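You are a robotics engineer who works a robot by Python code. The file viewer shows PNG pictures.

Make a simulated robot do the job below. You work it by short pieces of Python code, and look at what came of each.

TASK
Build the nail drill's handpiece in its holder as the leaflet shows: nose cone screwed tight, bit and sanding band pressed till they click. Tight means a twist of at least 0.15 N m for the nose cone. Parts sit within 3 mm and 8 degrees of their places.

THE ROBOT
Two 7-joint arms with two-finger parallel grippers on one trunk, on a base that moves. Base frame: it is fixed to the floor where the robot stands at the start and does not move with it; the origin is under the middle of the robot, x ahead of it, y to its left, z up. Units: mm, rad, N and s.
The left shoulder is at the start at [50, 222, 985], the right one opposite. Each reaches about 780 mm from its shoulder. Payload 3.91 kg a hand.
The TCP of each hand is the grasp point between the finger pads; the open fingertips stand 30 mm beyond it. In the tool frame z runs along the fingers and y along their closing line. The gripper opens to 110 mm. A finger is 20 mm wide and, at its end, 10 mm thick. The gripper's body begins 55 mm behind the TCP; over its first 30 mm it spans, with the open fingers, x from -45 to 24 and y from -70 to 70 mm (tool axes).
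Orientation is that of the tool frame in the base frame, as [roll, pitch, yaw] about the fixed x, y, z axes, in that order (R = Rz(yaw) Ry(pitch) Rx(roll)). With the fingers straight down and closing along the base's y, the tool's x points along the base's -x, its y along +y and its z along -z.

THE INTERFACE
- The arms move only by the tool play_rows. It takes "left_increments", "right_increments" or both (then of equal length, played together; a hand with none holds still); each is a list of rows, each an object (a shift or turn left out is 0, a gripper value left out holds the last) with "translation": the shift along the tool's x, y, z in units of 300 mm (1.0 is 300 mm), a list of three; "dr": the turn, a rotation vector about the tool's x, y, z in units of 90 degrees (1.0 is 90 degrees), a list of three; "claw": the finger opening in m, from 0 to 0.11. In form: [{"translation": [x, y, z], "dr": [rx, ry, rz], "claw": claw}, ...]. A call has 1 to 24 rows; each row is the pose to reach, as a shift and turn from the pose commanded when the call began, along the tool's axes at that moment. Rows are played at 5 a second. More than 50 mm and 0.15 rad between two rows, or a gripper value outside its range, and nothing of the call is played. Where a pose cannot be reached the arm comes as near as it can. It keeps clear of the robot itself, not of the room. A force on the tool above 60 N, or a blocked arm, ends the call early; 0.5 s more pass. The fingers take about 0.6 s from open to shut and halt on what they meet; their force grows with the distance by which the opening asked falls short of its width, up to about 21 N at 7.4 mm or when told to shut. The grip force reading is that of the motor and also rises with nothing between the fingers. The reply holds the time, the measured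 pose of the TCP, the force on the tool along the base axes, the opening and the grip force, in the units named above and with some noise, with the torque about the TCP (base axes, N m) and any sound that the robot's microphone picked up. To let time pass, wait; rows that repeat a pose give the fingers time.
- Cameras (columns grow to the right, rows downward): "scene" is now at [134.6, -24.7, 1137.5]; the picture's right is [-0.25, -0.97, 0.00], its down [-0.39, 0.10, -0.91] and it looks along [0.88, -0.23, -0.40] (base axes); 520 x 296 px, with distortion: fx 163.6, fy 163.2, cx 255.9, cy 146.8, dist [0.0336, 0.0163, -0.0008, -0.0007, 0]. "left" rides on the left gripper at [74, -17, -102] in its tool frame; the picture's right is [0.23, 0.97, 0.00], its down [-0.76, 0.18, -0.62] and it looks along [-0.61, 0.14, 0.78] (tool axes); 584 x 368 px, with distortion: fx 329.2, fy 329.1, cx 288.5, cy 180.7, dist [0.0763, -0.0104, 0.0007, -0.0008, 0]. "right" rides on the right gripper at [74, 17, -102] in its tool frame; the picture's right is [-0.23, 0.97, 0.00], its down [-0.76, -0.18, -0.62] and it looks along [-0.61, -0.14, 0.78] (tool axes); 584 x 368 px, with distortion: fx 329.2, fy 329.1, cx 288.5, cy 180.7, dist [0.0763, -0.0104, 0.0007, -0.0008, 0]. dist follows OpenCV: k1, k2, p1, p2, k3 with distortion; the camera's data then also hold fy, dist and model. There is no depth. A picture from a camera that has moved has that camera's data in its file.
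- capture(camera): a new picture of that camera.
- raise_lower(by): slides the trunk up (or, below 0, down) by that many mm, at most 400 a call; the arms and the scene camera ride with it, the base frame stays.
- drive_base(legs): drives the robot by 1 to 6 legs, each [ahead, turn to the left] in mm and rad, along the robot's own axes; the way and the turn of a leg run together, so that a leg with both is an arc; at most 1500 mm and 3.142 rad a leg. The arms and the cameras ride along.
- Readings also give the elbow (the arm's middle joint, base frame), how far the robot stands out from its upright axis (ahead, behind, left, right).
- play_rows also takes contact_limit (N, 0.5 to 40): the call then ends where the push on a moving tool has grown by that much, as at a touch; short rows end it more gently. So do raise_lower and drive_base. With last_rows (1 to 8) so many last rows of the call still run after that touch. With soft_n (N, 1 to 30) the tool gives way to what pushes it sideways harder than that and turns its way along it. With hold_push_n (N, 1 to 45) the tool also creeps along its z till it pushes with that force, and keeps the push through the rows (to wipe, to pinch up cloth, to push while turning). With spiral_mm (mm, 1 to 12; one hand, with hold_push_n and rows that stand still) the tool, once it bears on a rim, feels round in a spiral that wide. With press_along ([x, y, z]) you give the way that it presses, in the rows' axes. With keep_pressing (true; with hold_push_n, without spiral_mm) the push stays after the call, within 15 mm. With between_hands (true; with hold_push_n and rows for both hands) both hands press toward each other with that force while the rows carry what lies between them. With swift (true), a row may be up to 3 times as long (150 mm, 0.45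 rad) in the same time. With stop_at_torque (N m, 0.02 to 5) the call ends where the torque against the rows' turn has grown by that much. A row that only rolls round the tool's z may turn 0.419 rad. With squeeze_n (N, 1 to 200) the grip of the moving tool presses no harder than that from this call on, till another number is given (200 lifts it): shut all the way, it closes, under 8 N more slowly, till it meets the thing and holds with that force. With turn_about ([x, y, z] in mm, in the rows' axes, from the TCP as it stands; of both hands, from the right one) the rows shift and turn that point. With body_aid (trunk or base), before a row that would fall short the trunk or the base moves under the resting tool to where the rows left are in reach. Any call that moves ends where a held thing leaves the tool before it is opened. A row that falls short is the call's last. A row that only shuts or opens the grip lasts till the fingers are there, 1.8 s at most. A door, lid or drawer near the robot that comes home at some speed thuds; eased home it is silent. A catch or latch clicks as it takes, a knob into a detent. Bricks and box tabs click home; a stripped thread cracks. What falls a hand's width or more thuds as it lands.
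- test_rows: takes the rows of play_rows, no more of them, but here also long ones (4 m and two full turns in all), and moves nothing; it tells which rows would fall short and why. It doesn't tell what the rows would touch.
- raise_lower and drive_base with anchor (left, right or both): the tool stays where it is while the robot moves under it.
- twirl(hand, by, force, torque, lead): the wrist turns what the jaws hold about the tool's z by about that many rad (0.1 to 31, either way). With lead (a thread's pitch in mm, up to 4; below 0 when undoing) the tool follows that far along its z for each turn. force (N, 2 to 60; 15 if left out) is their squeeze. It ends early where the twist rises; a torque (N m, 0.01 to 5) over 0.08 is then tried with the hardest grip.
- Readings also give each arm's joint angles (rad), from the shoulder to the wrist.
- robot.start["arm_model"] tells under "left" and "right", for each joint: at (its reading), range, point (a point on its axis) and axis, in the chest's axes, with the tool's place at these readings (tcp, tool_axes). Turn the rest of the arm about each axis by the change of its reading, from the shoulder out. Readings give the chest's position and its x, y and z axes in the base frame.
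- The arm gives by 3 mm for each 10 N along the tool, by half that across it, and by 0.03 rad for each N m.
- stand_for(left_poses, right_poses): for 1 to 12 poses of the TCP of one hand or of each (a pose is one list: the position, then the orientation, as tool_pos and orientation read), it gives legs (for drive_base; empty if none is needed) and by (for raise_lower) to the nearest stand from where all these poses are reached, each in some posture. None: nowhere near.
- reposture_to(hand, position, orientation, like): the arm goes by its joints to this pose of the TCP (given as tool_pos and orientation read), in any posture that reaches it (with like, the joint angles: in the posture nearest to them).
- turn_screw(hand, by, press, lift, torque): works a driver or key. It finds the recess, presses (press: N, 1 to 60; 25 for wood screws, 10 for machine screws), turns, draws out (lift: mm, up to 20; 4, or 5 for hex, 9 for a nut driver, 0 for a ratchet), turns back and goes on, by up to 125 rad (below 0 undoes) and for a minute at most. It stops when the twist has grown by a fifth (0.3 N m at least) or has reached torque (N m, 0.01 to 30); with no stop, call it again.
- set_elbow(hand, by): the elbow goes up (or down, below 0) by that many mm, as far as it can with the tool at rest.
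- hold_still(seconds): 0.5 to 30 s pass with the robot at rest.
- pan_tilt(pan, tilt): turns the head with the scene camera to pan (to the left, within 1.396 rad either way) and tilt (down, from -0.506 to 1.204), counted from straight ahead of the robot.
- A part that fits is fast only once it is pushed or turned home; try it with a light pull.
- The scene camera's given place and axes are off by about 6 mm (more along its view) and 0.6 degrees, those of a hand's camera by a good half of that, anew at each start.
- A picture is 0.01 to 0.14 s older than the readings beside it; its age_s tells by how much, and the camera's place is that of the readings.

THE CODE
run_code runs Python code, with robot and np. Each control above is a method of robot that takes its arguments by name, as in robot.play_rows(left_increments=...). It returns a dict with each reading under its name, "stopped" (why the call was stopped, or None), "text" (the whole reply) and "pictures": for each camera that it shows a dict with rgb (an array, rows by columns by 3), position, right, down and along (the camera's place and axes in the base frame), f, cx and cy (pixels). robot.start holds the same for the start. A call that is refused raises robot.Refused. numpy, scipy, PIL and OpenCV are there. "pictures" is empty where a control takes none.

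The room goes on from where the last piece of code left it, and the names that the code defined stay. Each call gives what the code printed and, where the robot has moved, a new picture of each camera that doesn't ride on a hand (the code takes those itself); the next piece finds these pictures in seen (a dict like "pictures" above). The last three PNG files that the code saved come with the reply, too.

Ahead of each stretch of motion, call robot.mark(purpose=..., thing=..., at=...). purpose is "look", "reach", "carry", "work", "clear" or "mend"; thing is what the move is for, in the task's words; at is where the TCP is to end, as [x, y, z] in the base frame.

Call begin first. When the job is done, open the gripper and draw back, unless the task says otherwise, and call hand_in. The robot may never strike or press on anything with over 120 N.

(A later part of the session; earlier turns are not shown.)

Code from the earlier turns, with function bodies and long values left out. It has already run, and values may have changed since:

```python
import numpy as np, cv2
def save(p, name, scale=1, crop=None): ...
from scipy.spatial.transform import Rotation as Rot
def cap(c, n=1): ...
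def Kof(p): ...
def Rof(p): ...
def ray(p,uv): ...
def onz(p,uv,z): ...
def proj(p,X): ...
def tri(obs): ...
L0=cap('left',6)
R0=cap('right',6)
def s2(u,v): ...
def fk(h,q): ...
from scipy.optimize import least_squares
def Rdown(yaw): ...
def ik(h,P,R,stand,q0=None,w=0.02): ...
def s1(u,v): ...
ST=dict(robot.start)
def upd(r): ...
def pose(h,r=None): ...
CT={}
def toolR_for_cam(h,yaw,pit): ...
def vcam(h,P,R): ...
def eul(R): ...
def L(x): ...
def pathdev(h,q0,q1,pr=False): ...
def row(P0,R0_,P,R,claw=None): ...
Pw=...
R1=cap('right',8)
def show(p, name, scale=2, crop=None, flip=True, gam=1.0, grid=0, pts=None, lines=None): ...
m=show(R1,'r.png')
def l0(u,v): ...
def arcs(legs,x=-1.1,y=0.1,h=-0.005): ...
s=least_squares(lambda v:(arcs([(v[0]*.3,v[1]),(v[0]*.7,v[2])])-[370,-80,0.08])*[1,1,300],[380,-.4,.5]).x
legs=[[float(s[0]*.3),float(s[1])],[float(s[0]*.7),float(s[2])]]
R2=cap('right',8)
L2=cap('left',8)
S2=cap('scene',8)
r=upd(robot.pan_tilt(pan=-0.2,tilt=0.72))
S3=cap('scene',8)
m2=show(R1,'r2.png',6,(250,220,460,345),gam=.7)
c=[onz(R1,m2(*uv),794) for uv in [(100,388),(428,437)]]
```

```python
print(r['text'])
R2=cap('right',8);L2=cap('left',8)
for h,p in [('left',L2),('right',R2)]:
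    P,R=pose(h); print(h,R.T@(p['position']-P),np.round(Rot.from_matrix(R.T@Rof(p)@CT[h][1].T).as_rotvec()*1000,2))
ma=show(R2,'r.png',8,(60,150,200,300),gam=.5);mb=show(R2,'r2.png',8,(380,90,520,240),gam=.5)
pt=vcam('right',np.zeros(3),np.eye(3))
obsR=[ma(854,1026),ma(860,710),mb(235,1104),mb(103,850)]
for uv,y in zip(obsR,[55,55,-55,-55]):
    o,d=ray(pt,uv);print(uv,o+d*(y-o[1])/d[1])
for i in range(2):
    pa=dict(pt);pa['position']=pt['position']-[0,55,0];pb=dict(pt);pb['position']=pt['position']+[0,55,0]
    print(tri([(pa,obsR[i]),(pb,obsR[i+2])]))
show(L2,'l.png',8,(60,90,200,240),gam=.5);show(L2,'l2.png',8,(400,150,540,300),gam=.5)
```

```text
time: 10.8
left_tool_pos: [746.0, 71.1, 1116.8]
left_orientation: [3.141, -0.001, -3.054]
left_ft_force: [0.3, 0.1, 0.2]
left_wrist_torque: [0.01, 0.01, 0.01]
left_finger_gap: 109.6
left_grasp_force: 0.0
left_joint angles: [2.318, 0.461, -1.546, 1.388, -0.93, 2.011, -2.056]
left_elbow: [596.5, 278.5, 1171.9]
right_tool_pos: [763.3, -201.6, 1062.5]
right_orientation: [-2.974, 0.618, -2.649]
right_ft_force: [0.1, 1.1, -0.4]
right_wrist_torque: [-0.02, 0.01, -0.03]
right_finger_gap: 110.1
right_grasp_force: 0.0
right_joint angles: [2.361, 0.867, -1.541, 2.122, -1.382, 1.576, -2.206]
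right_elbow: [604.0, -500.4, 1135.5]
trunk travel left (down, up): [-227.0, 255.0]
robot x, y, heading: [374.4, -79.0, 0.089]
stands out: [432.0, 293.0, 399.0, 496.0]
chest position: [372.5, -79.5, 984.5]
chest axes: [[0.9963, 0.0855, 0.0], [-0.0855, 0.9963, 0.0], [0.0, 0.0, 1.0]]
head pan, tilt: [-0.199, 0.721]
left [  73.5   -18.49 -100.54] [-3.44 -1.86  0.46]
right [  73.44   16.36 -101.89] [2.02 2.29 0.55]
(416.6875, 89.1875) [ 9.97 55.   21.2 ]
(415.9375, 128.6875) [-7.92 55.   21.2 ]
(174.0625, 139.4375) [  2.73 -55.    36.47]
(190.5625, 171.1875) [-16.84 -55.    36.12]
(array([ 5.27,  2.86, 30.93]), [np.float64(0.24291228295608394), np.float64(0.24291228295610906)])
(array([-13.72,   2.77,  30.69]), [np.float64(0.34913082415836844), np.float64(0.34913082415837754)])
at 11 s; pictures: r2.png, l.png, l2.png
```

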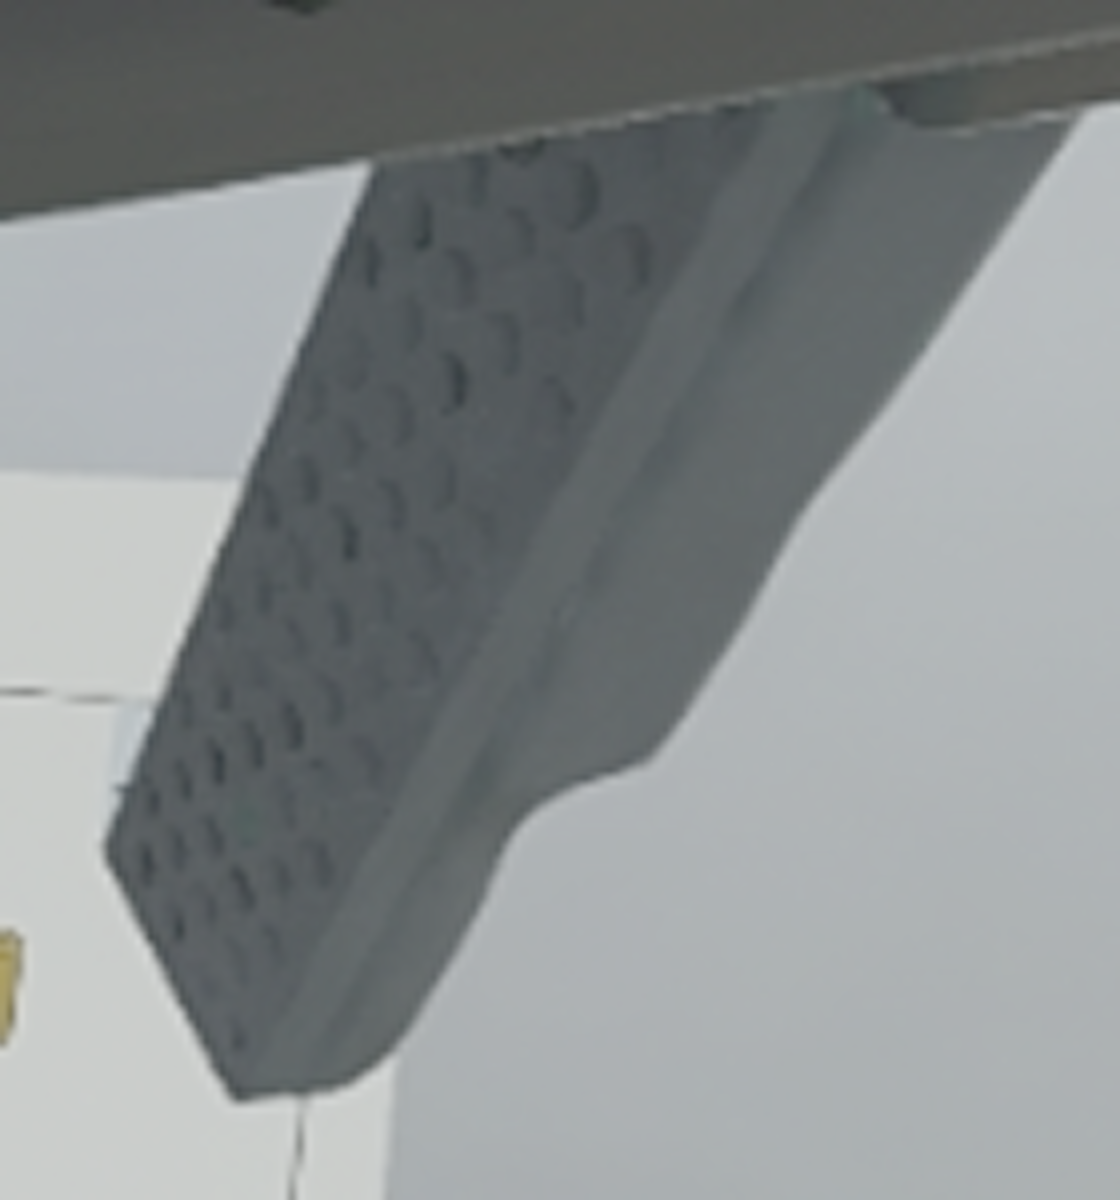

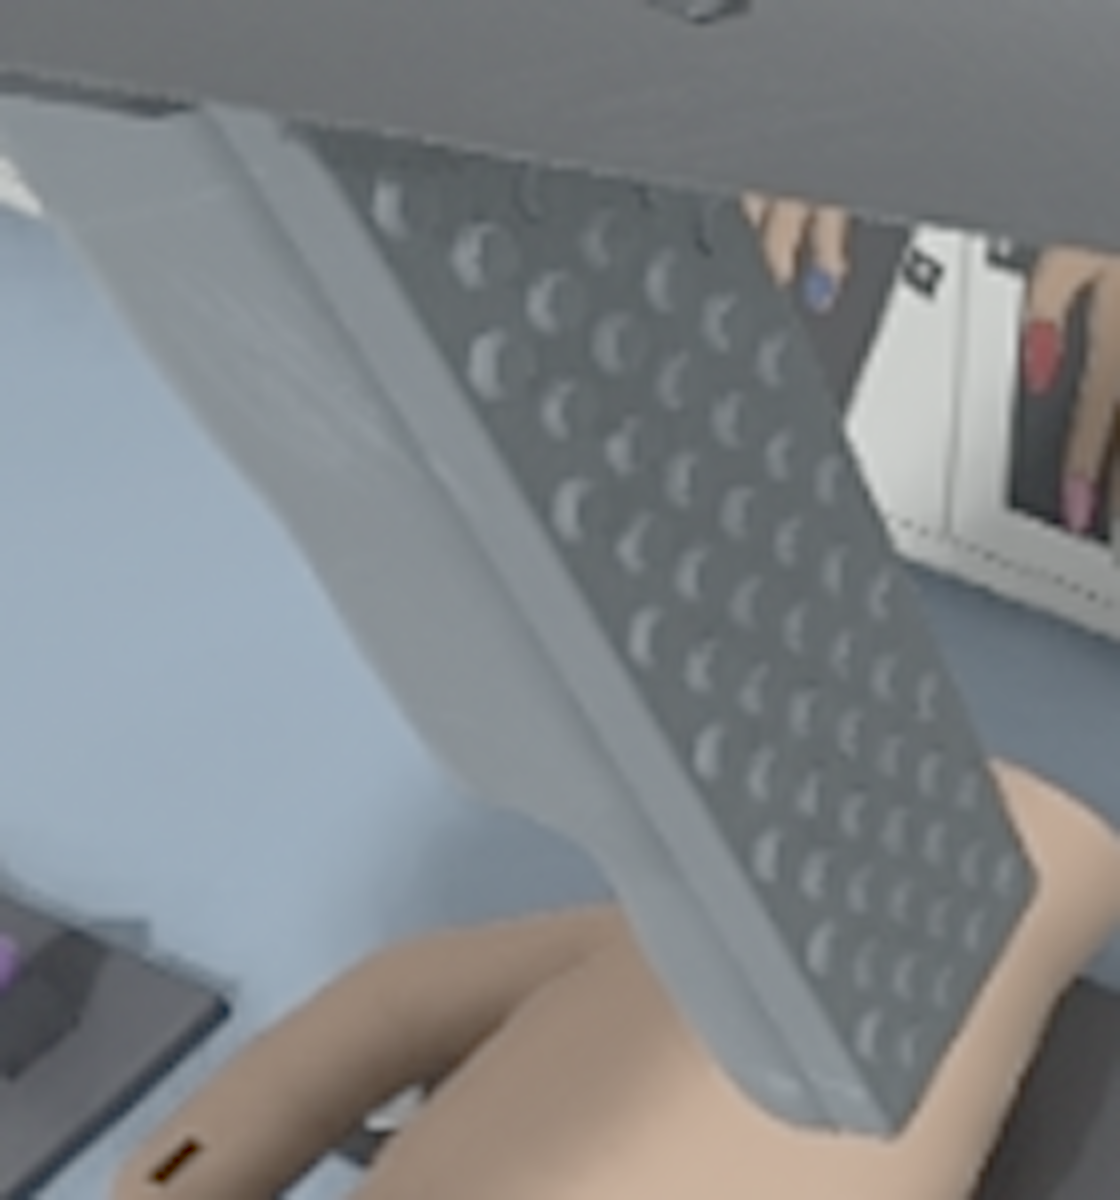

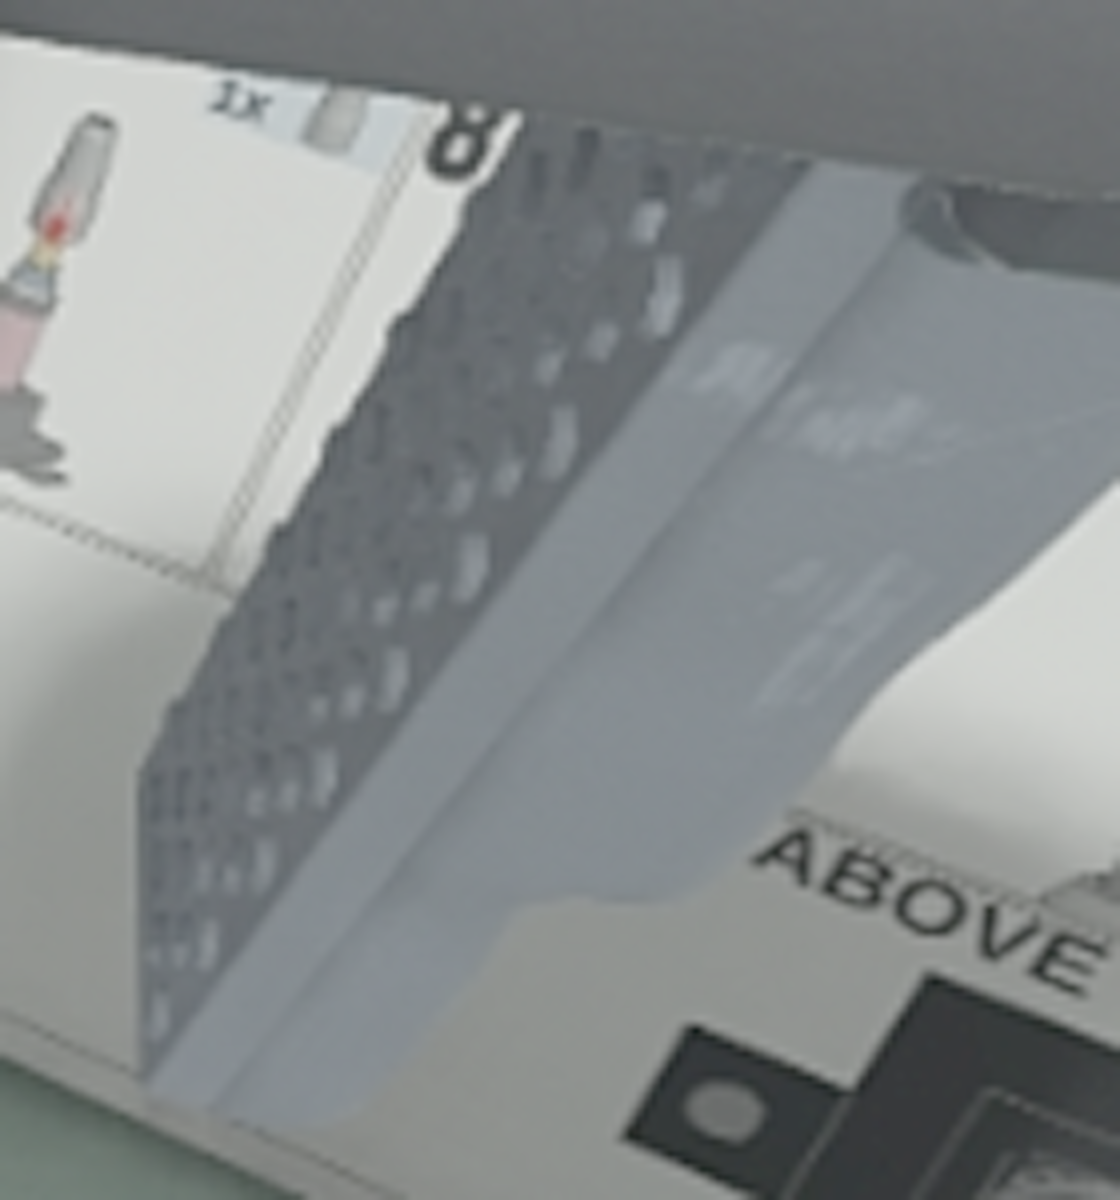

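```python
def nomR(h):
    s=1 if h=='right' else -1;a=np.radians(13.0);e=np.radians(51.45)
    al=np.array([-np.cos(e)*np.cos(a),-s*np.cos(e)*np.sin(a),np.sin(e)]);ri=np.array([-s*np.sin(a),np.cos(a),0]);return np.array([ri,np.cross(al,ri),al]).T
CN={h:(np.array([73.9,17.1*(1 if h=='right' else -1),-101.7]),nomR(h)) for h in ('left','right')}
CT={h:(CN[h][0].copy(),CN[h][1].copy()) for h in CN}
la=show(L2,'l.png',8,(60,90,200,240),gam=.5);lb=show(L2,'l2.png',8,(400,150,540,300),gam=.5)
obsL=[la(897,1138),la(1040,885),lb(138,1092),lb(137,770)]
for h,ob,g in [('right',obsR,110.1),('left',obsL,109.6)]:
    pt=vcam(h,np.zeros(3),np.eye(3));X=[]
    for i in range(2):
        pa=dict(pt);pa['position']=pt['position']-[0,g/2,0];pb=dict(pt);pb['position']=pt['position']+[0,g/2,0]
        x,e=tri([(pa,ob[i]),(pb,ob[i+2])]);X.append(x);print(h,x,e)
    CT[h]=(CN[h][0]-(np.mean(X,0)-[0,0,30]),CN[h][1]);print(CT[h][0])
def hcap(h,n=6):
    p=cap(h,n);R=Rot.from_matrix(Rof(p)@CN[h][1].T).as_matrix();P=p['position']-R@CN[h][0]
    p['raw']=(p['position'].copy(),Rof(p));p['P']=P;p['R']=R;p['h']=h;p['gap']=ST[h+'_finger_gap'];p['read']=pose(h);p['q']=np.array(ST[h+'_joint angles']);p['chest']=(np.array(ST['chest position']),np.array(ST['chest axes']).T)
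    return setcam(p,P,R)
def setcam(p,P,R):
    h=p['h'];p['P']=P;p['R']=R;p['position']=P+R@CT[h][0];p['right'],p['down'],p['along']=(R@CT[h][1]).T;return p
def fkw(p):
    a,R,_=fk(p['h'],p['q']);return p['chest'][0]+p['chest'][1]@a,p['chest'][1]@R
def tilt(R): return np.round(np.r_[R[:2,2]*1000,np.arctan2(-R[0,1],R[1,1])*1000],1)
def rep(p):
    print(p['h'],'cam',p['P'],tilt(p['R']),'read',p['read'][0],tilt(p['read'][1]),'fk',fkw(p)[0],tilt(fkw(p)[1]),'gap',p['gap'])
def blend(pts,rad):
    pts=[np.array(p,float) for p in pts];out=[pts[0]]
    for i in range(1,len(pts)-1):
        a,b,c=pts[i-1:i+2];la_=np.linalg.norm(a-b);lc=np.linalg.norm(c-b)
        ra=min(rad,la_*(1 if i==1 else .5));rc=min(rad,lc*(1 if i==len(pts)-2 else .5))
        p=b+(a-b)/la_*ra;q=b+(c-b)/lc*rc
        for t in np.linspace(0,1,15): out.append((1-t)**2*p+2*t*(1-t)*b+t*t*q)
    out.append(pts[-1]);out=np.array(out);s=np.r_[0,np.cumsum(np.linalg.norm(np.diff(out,axis=0),axis=1)+1e-9)]
    return out,s
def sm(u): u=np.clip(u,0,1);return u*u*(3-2*u)
def plan(h,wps,R=None,claw=None,n=None,rad=40,step=40,rot=(0,1),cl=(0,1),start=None):
    P0,Ra=start or pose(h);R=Ra if R is None else R
    out,s=blend([P0]+list(wps),rad);rv=Rot.from_matrix(Ra.T@R).as_rotvec()
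    if n is None: n=int(min(24,max(3,np.ceil(1.5*s[-1]/step),np.ceil(1.5*np.linalg.norm(rv)/(rot[1]-rot[0])/0.135))))
    g0=ST[h+'_finger_gap'];rows=[]
    for i in range(1,n+1):
        t=i/n;u=sm(t);P=np.array([np.interp(u*s[-1],s,out[:,k]) for k in range(3)])
        Ri=Ra@Rot.from_rotvec(rv*sm((t-rot[0])/(rot[1]-rot[0]))).as_matrix()
        c=None if claw is None or t<=cl[0] else float(np.clip(g0+(claw-g0)*np.clip((t-cl[0])/(cl[1]-cl[0]),0,1),0,110))
        rows.append(row(P0,Ra,P,Ri,c))
    return rows
def brief(r,h):
    extra=[l for l in r['text'].split('\n') if not any(l.startswith(k) for k in ('left_','right_','trunk','robot x','stands','chest','head','time'))]
    print('t',r['time'],h,r[h+'_tool_pos'],tilt(pose(h,r)[1]),'F',r[h+'_ft_force'],'T',r[h+'_wrist_torque'],'gap',r[h+'_finger_gap'],'grip',r[h+'_grasp_force'],'| stop:',r['stopped'],extra)
def play(h,rows,**kw):
    r=upd(robot.play_rows(**{h+'_increments':rows},**kw));brief(r,h);return r
def go(h,wps,R=None,claw=None,opts={},**kw): return play(h,plan(h,wps,R,claw,**kw),**opts)
ms=show(S3,'s.png',3,flip=False,gam=.7)
print(onz(S3,ms(842,577),879),tri([(S3,ms(842,577)),(R1,m(618,537))]))
tgt=[646,-143,945]
rows=plan('right',[[655,-147,1000],tgt],Rdown(-0.3),claw=60,rot=(0,.85));print(len(rows),robot.test_rows(right_increments=rows)['text'])
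robot.mark(purpose='reach',thing='handpiece housing',at=[648,-143,875])
play('right',rows)
R3=hcap('right');rep(R3);show(R3,'r.png',2.5,gam=.7)
```

```text
right [ 6.04  1.58 31.99] [np.float64(0.13984373046588172), np.float64(0.1398437304658878)]
right [-12.97   1.51  31.8 ] [np.float64(0.24071854663023184), np.float64(0.24071854663020628)]
[  77.37   15.56 -103.6 ]
left [10.07  0.85 31.09] [np.float64(0.39932143524434727), np.float64(0.39932143524434927)]
left [-8.81  0.69 31.37] [np.float64(0.23194823458554478), np.float64(0.2319482345855353)]
[  73.27  -17.87 -102.93]
[ 646.27 -142.46  879.  ] (array([ 644.1 , -142.35,  883.2 ]), [np.float64(0.9378736399752721), np.float64(0.9378736399754138)])
13 every row is in reach
t 13.7 right [645.5, -143.7, 944.2] [  -1.7    1.2 -299.6] F [-0.6, 0.2, -0.3] T [0.04, 0.0, -0.04] gap 59.9 grip 0.1 | stop: None ["right joints allow a turn about the tool's z of: [4.712, -2.094]"]
right cam [ 646.9  -143.43  945.3 ] [  -1.4    0.3 -302.7] read [ 645.5 -143.7  944.2] [  -1.7    1.2 -299.6] fk [ 645.32 -142.85  944.4 ] [  -0.2   -2.3 -298.5] gap 59.9
at 14 s; pictures: scene, l2.png, s.png, r.png
```

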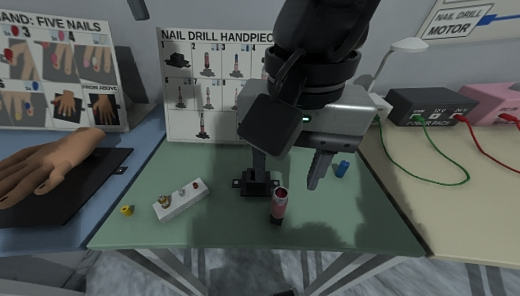

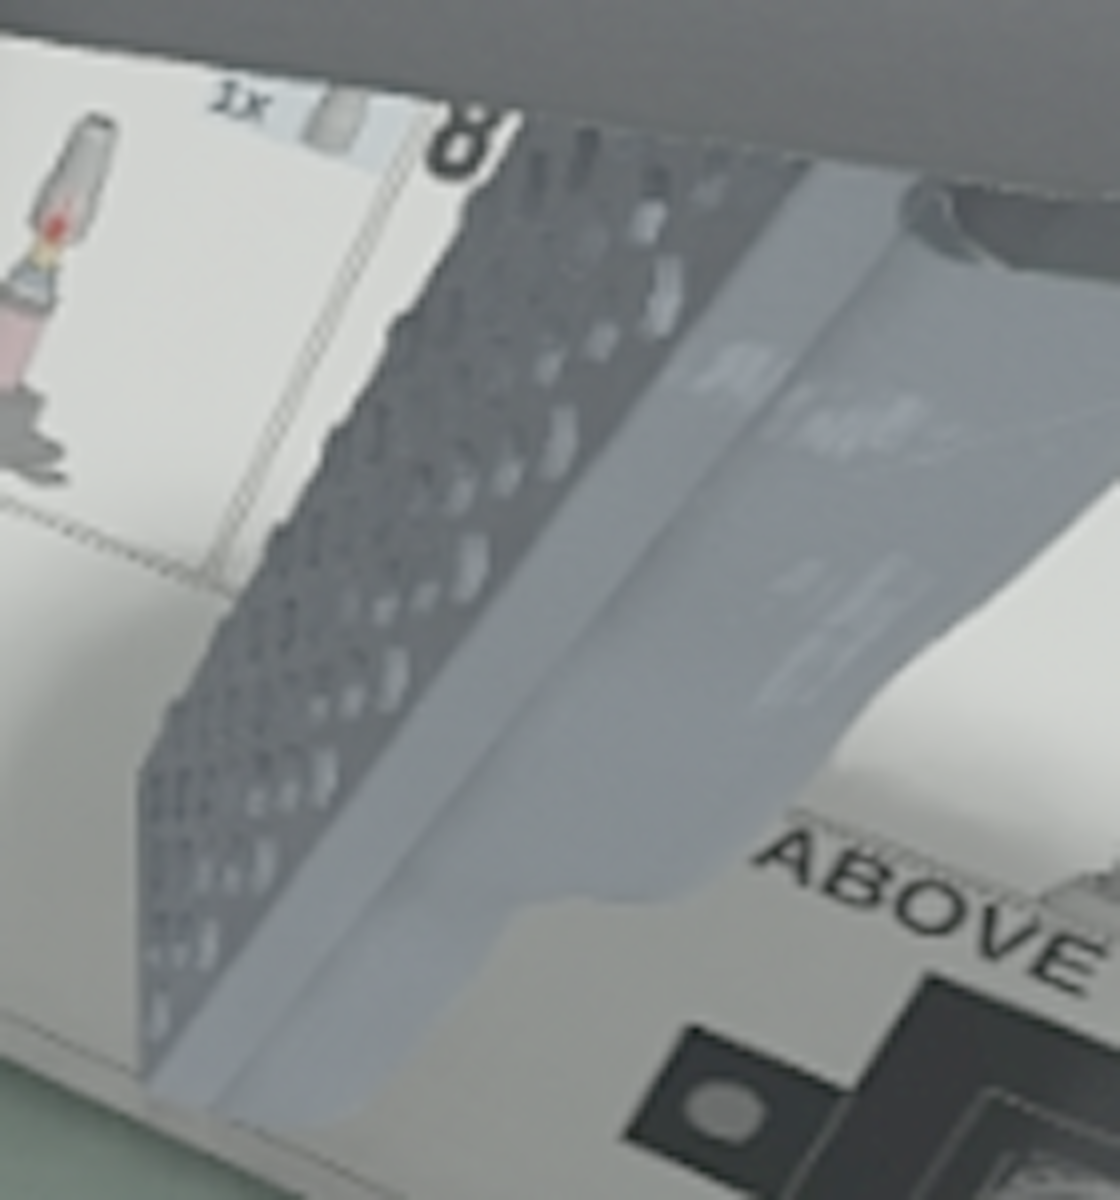

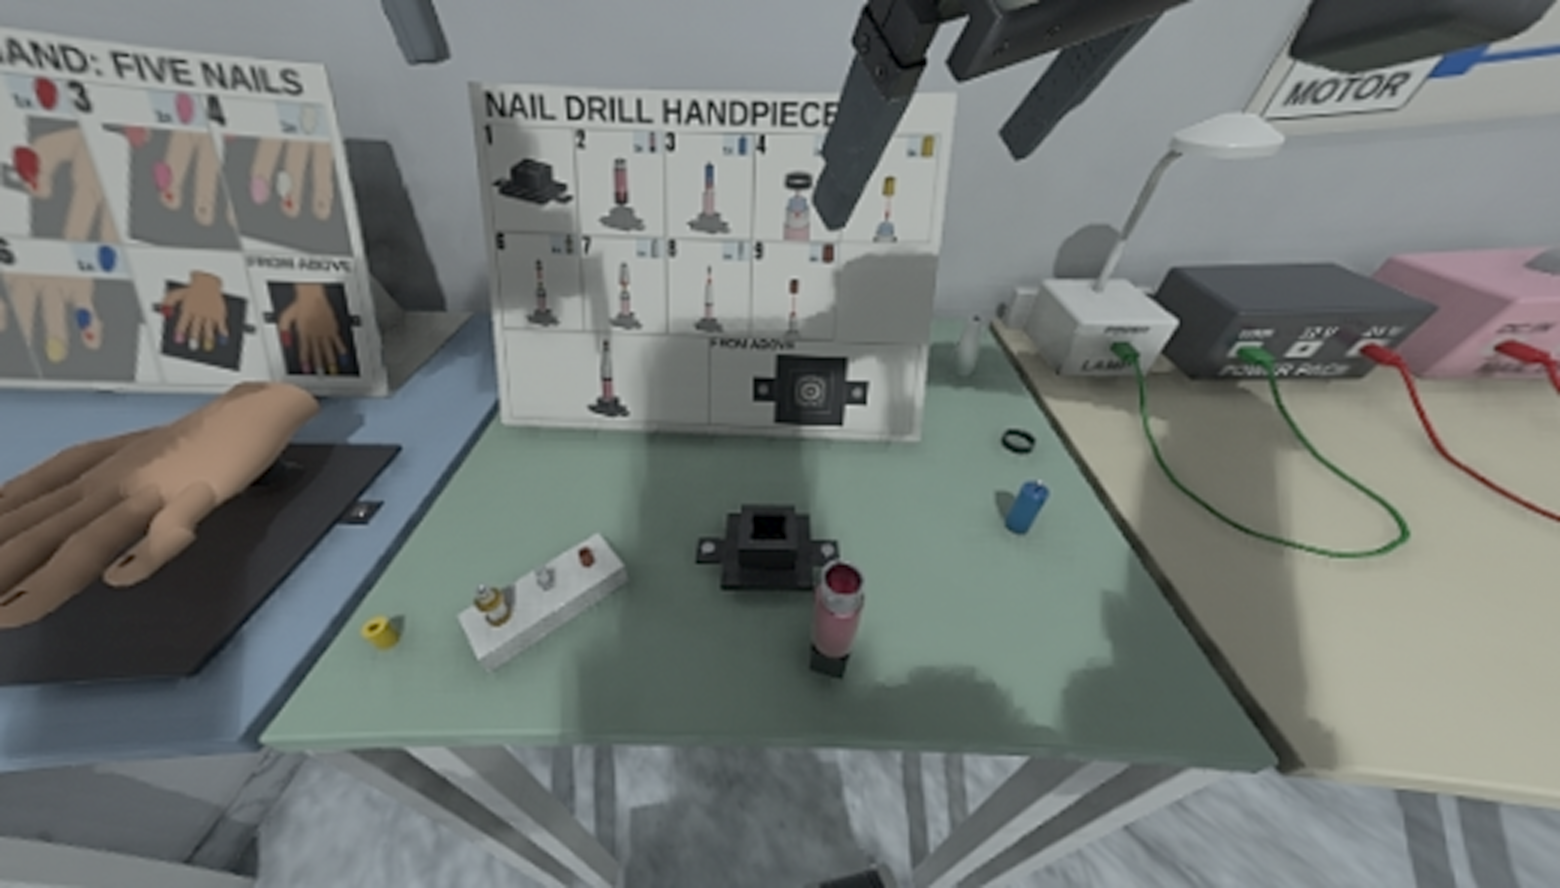

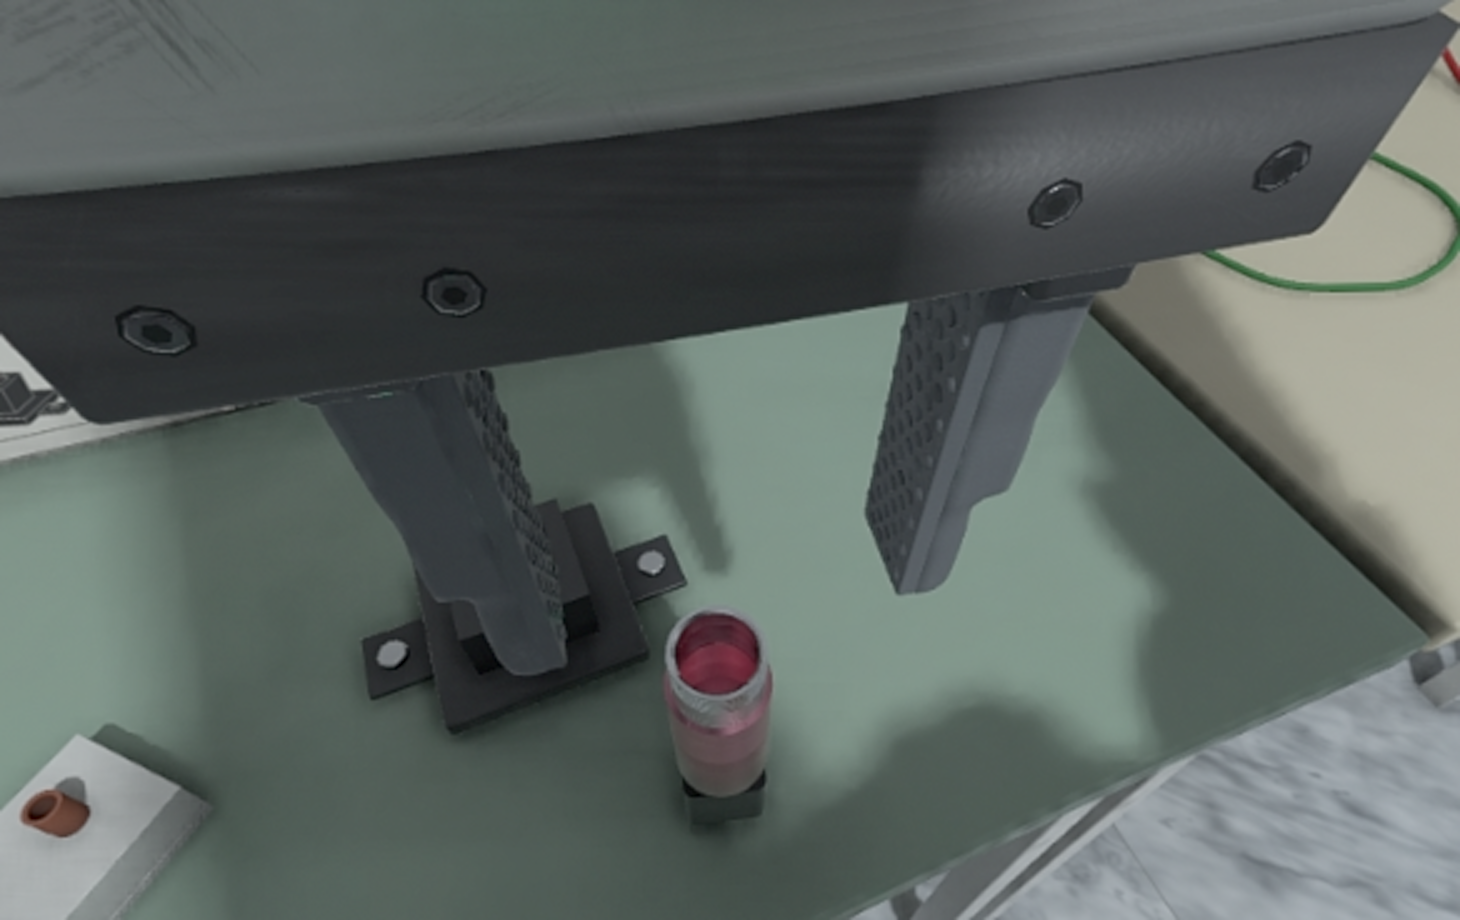

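```python
ma=show(R3,'a.png',10,(240,235,340,340),gam=.55);mb=show(R3,'b.png',9,(135,190,285,300),gam=.5);mc=show(R3,'c.png',8,(330,100,450,245),gam=.5)
```

```text
at 14 s; pictures: a.png, b.png, c.png
```

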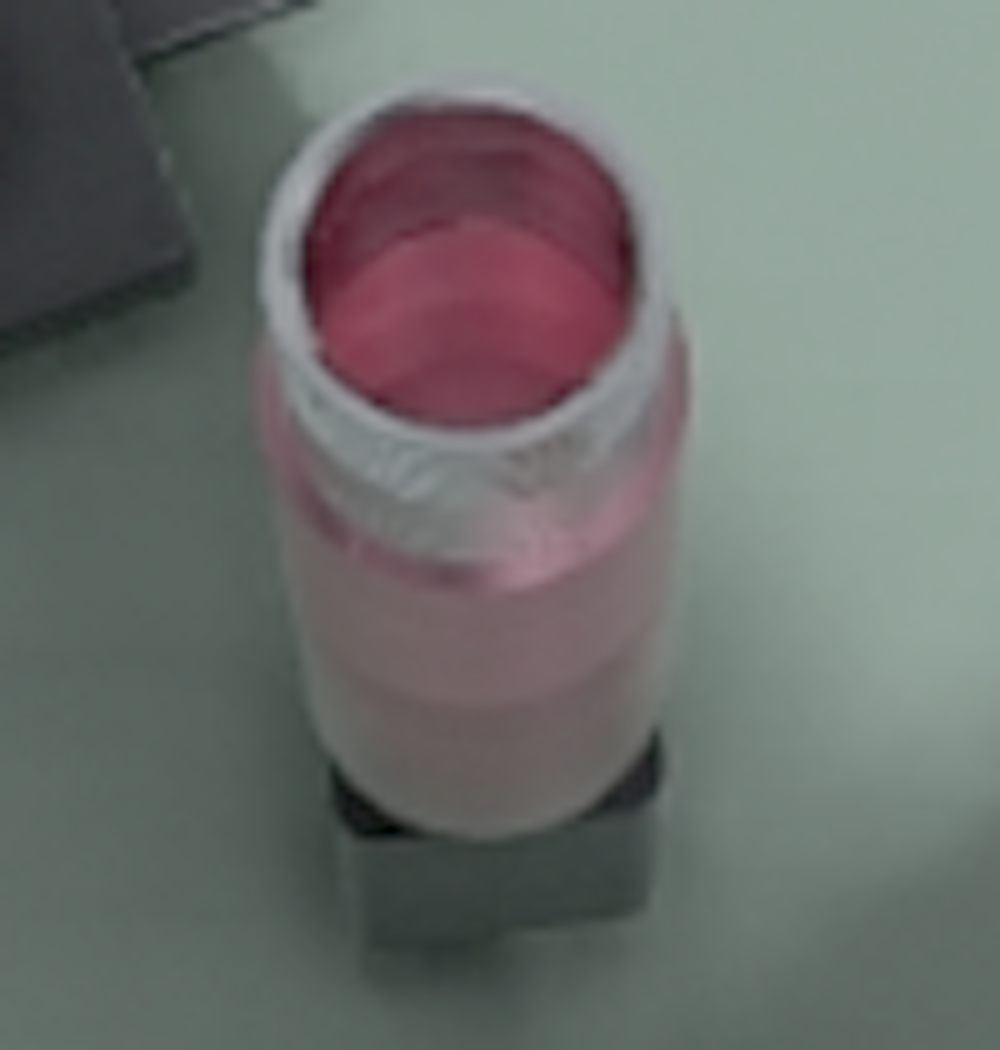

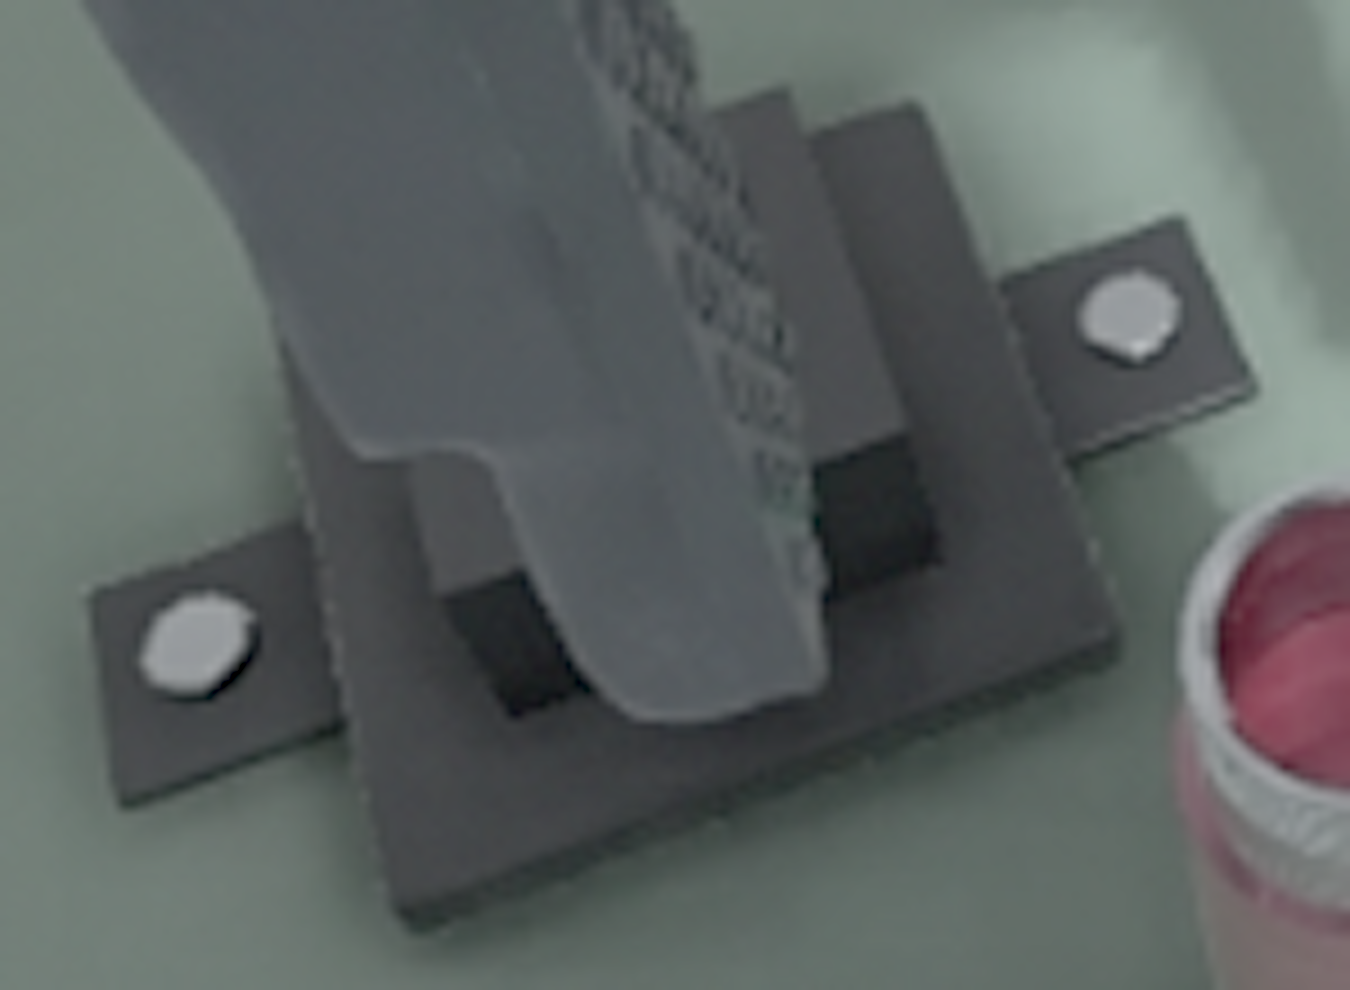

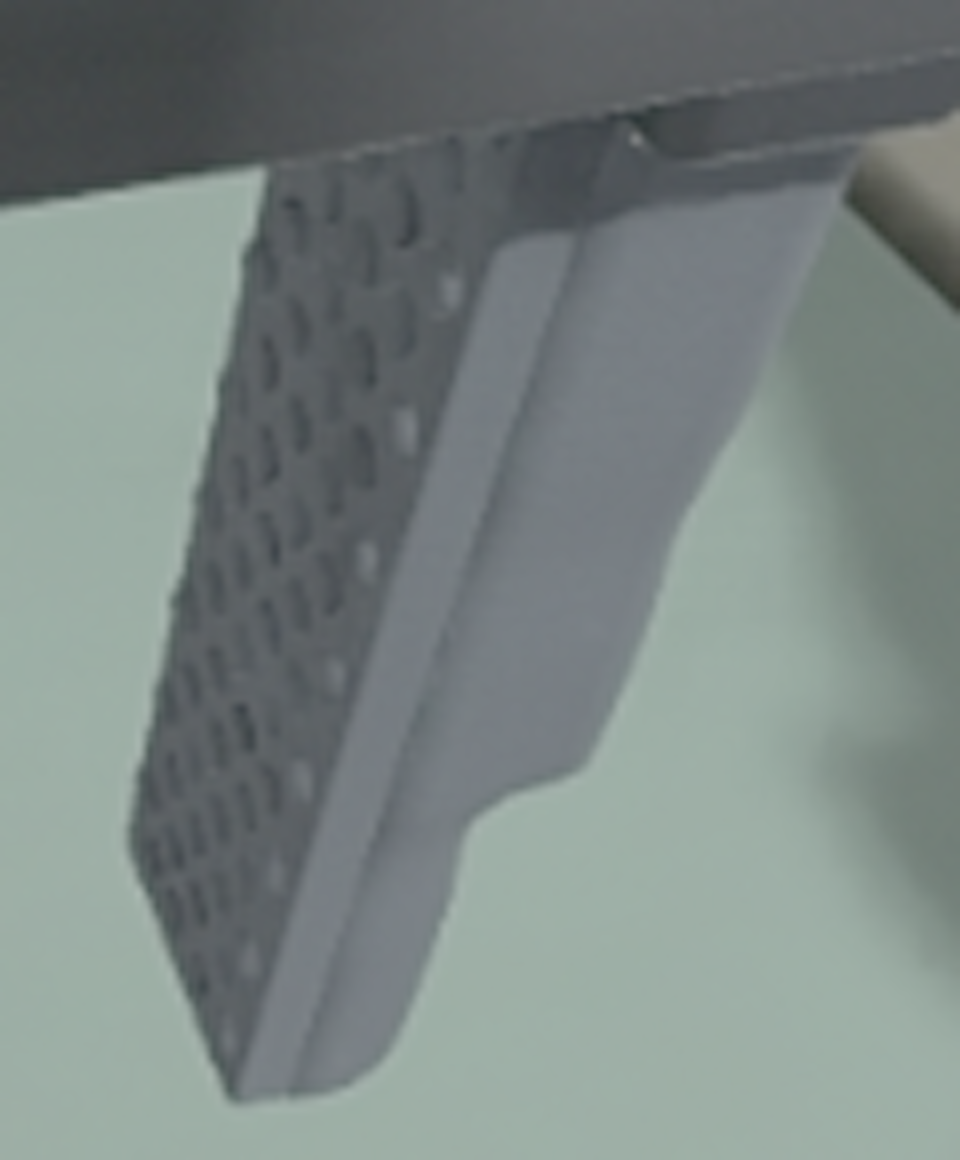

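```python
FO={'right':[(110.1,1,1,obsR[0]),(110.1,1,-1,obsR[1]),(110.1,-1,1,obsR[2]),(110.1,-1,-1,obsR[3]),(59.9,1,1,mb(828,688)),(59.9,-1,1,mc(232,1105)),(59.9,-1,-1,mc(126,845))],
    'left':[(109.6,1,1,obsL[0]),(109.6,1,-1,obsL[1]),(109.6,-1,1,obsL[2]),(109.6,-1,-1,obsL[3])]}
def camtool(h,v):
    p=dict(L0 if h=='left' else R0);p['position']=CN[h][0]+v[:3];p['right'],p['down'],p['along']=(Rot.from_rotvec(v[3:6]/1000).as_matrix()@CN[h][1]).T;return p
def fres(h,v):
    p=camtool(h,v);X=[[sx*v[7],sy*(g/2+v[6]),30] for g,sy,sx,_ in FO[h]]
    return np.r_[((proj(p,X)-[o[3] for o in FO[h]])/0.4).ravel(),v[:3]/3,v[3:6]/5,v[6]/.5,(v[7]-9.7)/.5]
for h in FO:
    s=least_squares(lambda v:fres(h,v),[0,0,0,0,0,0,0,9.6]);print(h,s.x,s.fun[:-8]*.4)
    CT[h]=(CN[h][0]+s.x[:3],Rot.from_rotvec(s.x[3:6]/1000).as_matrix()@CN[h][1])
def adopt(p,h):
    if 'raw' not in p:
        p['raw']=(p['position'].copy(),Rof(p));p['h']=h
    R=Rot.from_matrix(p['raw'][1]@CN[h][1].T).as_matrix();return setcam(p,p['raw'][0]-R@CN[h][0],R)
for p in (R1,R2,R3): adopt(p,'right')
for n,a,b in [('screwL',mb(197,642),m2(100,387)),('screwR',mb(1130,315),m2(428,436)),('top',ma(470,264),m2(353,291)),('plateFL',mb(392,908),m2(106,459)),('towerFL',mb(440,597),m2(167,350)),('tabRF',mb(1258,388),m2(459,478)),('tabRB',mb(1182,214),m2(469,427)),('tabLF',mb(118,800),m2(56,422)),('footR',ma(648,912),m2(370,694)),('footL',ma(360,950),m2(285,660))]:
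    print(n,*tri([(R3,a),(R1,b)]))
for n,a,b in [('screwL',mb(197,642),ms(708,548)),('screwR',mb(1130,315),ms(828,550)),('top',ma(470,264),ms(843,578))]:
    print(n,*tri([(R3,a),(S3,b)]))
```

```text
right [ 3.79 -1.05 -2.95  3.13  1.11 -1.35  0.44  9.64] [ 0.02 -0.32 -0.05 -0.43 -0.31 -0.24  0.   -0.06 -0.02  0.82  0.15 -0.23  0.21  0.46]
left [-0.6  -0.89 -1.14  2.   -1.17 -5.08 -0.01  9.4 ] [-0.09 -0.32  0.13  0.22 -0.03  0.17 -0.01 -0.07]
screwL [743.42 -68.89 791.67] [np.float64(0.10997290436266734), np.float64(0.10997290436262741)]
screwR [ 733.18 -160.8   789.59] [np.float64(0.9627483651175432), np.float64(0.9627483651174807)]
top [ 651.92 -144.57  877.01] [np.float64(0.9444781910028393), np.float64(0.9444781910028964)]
plateFL [709.81 -76.81 791.54] [np.float64(0.21754266841072736), np.float64(0.21754266841069844)]
towerFL [719.99 -91.53 818.65] [np.float64(0.37787628365346265), np.float64(0.3778762836534085)]
tabRF [ 721.43 -169.35  785.21] [np.float64(1.1620900806986276), np.float64(1.1620900806987027)]
tabRB [ 743.48 -171.87  786.62] [np.float64(1.0047402424685674), np.float64(1.0047402424685463)]
tabLF [736.1  -57.61 784.42] [np.float64(0.008240969688608489), np.float64(0.00824096968863178)]
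footR [ 638.25 -150.87  784.61] [np.float64(0.862654063140905), np.float64(0.862654063140966)]
footL [ 646.88 -130.58  784.71] [np.float64(0.8530272919118511), np.float64(0.8530272919118339)]
screwL [771.14 -62.84 748.78] [np.float64(0.23171942618287641), np.float64(0.2317194261828029)]
screwR [ 757.47 -168.54  748.12] [np.float64(0.05152945361845071), np.float64(0.05152945361847747)]
top [ 661.57 -148.99  853.64] [np.float64(0.12875436843510593), np.float64(0.1287543684351333)]
at 14 s; pictures: none, as the robot has not moved
```

```python
from scipy.ndimage import map_coordinates, gaussian_filter1d
def circ(x,y,z,r,a0=0,a1=360,n=40):
    a=np.radians(np.linspace(a0,a1,n));return np.c_[x+r*np.cos(a),y+r*np.sin(a),np.full(n,z)]
def seg(a,b,n=12,t0=0.08,t1=.92): t=np.linspace(t0,t1,n)[:,None];return np.array(a)*(1-t)+np.array(b)*t
def edges(p,X,w=2.0,thr=2.0,chan=None):
    uv=proj(p,X);t=np.gradient(uv,axis=0);nr=np.c_[t[:,1],-t[:,0]];nr/=np.linalg.norm(nr,axis=1)[:,None]+1e-12
    s=np.arange(-w-1,w+1.01,.1);pts=uv[:,None]+nr[:,None]*s[None,:,None]
    if 'spl' not in p:
        from scipy.ndimage import spline_filter
        p['spl']=[spline_filter(p['rgb'][...,k].astype(float),3) for k in range(3)]
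    pr=np.stack([map_coordinates(p['spl'][k],[pts[...,1],pts[...,0]],order=3,prefilter=False,mode='mirror') for k in range(3)],-1)
    g=gaussian_filter1d(pr,3,axis=1,order=1)*10
    g=np.linalg.norm(g,axis=2)/1.73 if chan is None else g@np.array(chan,float)
    gg=g[:,10:-10];i=gg.argmax(1);v=gg.max(1);ok=(v>thr)&(i>0)&(i<gg.shape[1]-1)&(uv[:,0]>2)&(uv[:,1]>2)&(uv[:,0]<p['rgb'].shape[1]-3)&(uv[:,1]<p['rgb'].shape[0]-3)
    return uv+nr*s[10:-10][i][:,None],nr,ok
def efit(model,x0,ws=(3,2,1.2,1.2),prior=None,pr=True):
    # model(x)-> list of (pic, pts3d[, chan])
    x=np.array(x0,float)
    for w in ws:
        E=[edges(c[0],c[1],w,chan=c[2] if len(c)>2 else None) for c in model(x)]
        def f(v):
            o=[((proj(c[0],c[1])-e[0])*e[1]).sum(1)[e[2]] for c,e in zip(model(v),E)]
            return np.concatenate(o+([np.atleast_1d(prior(v))] if prior else []))
        s=least_squares(f,x,loss='soft_l1',f_scale=.25,diff_step=None,x_scale=1.0);x=s.x
    if pr: print('fit',x,'n',len(s.fun),'med',round(float(np.median(abs(s.fun))),3))
    return x
top=efit(lambda v:[(R3,circ(v[0],v[1],877,v[2]))],[651.9,-145,9.6])
a,b=onz(R3,ma(352,842),807),onz(R3,ma(662,795),807);print(a,b,np.arctan2(*(a-b)[[1,0]])-np.pi/2,np.linalg.norm(a-b))
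a,b=onz(R3,mb(197,642),790),onz(R3,mb(1130,315),790);print(a,b,(a+b)/2,np.arctan2(*(a-b)[[1,0]])-np.pi/2,np.linalg.norm(a-b))
go('right',[[top[0],top[1],915],[top[0],top[1],868]],Rdown(-0.3),claw=40,start=(R3['P'],R3['R']),step=22)
R4=hcap('right');rep(R4);show(R4,'r.png',2.5,gam=.6,lines=[circ(top[0],top[1],877,top[2])])
```

```text
fit [ 651.66 -143.64    9.96] n 36 med 0.138
[ 647.44 -130.52  807.  ] [ 639.11 -151.17  807.  ] -0.3832943459310758 22.263733800496304
[744.51 -68.76 790.  ] [ 732.53 -159.77  790.  ] [ 738.52 -114.27  790.  ] -0.13093247281280296 91.7916503168776
t 15.3 right [649.6, -144.1, 867.6] [  -2.6   -5.  -302.6] F [-0.4, 0.9, -0.2] T [0.01, 0.0, -0.03] gap 39.8 grip 0.1 | stop: None ["right joints allow a turn about the tool's z of: [5.061, -1.92]"]
right cam [ 650.59 -144.4   867.23] [  -5.4   -4.7 -305.3] read [ 649.6 -144.1  867.6] [  -2.6   -5.  -302.6] fk [ 650.01 -144.44  866.45] [  -4.9   -6.9 -300.8] gap 39.8
at 15 s; pictures: scene, r.png
```

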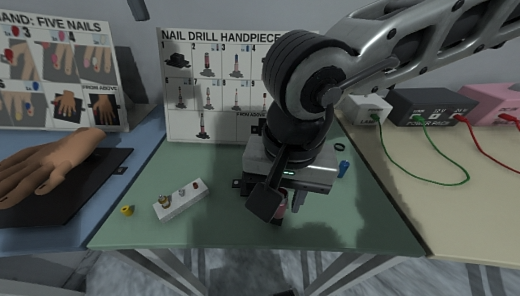

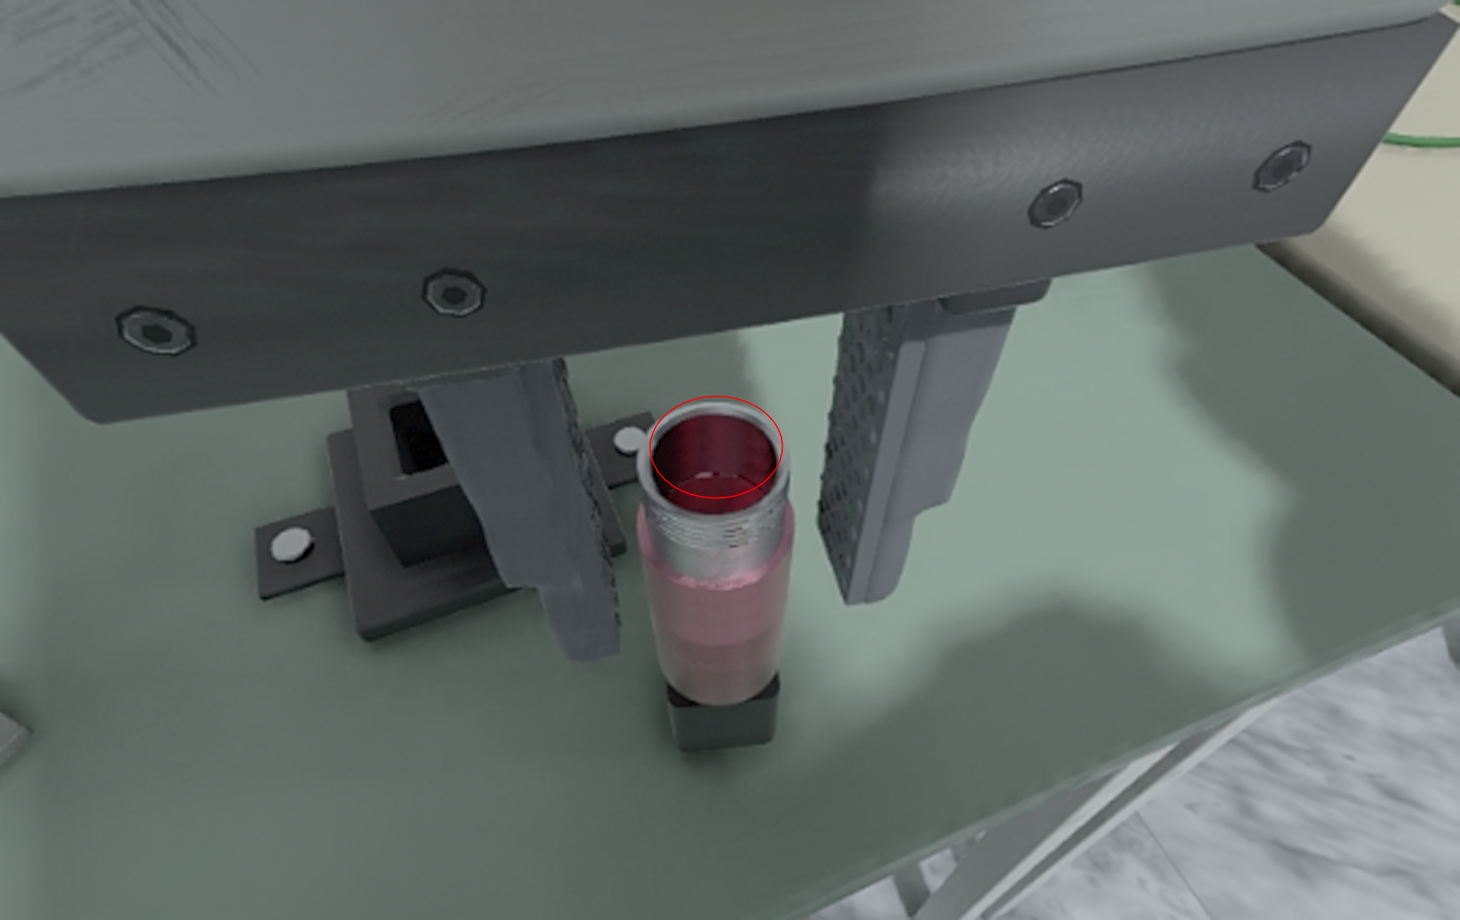

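```python
m4=show(R4,'r.png',2.5)
x0,e=tri([(R3,ma(470,264)),(R4,m4(715,462))]);print(x0,e)
top=efit(lambda v:[(R3,circ(*v)),(R4,circ(*v))],list(x0)+[9.9])
for n,a,b in [('screwL',mb(197,642),m4(291,545)),('screwR',mb(1130,315),m4(629,440)),('tabLF',mb(118,800),m4(261,596)),('towerFL',mb(440,597),m4(369,510)),('footR',ma(648,912),m4(773,741))]:
    print(n,*tri([(R3,a),(R4,b)]))
a4=show(R4,'a.png',8,(225,150,345,310),gam=.55,lines=[circ(*top)]);b4=show(R4,'b.png',8,(95,150,270,270),gam=.5)
```

```text
[ 656.14 -145.95  866.43] [np.float64(0.057187859915076154), np.float64(0.05718785991502822)]
fit [ 656.33 -145.88  866.32   10.69] n 76 med 0.192
screwL [754.49 -65.6  773.98] [np.float64(0.9787252115464588), np.float64(0.9787252115465251)]
screwR [ 742.1  -162.74  774.16] [np.float64(0.3873131133307943), np.float64(0.3873131133307974)]
tabLF [742.93 -54.86 772.53] [np.float64(0.6863573295340222), np.float64(0.6863573295339958)]
towerFL [727.52 -89.78 806.07] [np.float64(0.6436331955306263), np.float64(0.6436331955305847)]
footR [ 644.18 -154.97  756.58] [np.float64(0.29178696567862905), np.float64(0.29178696567860196)]
at 15 s; pictures: r.png, a.png, b.png
```

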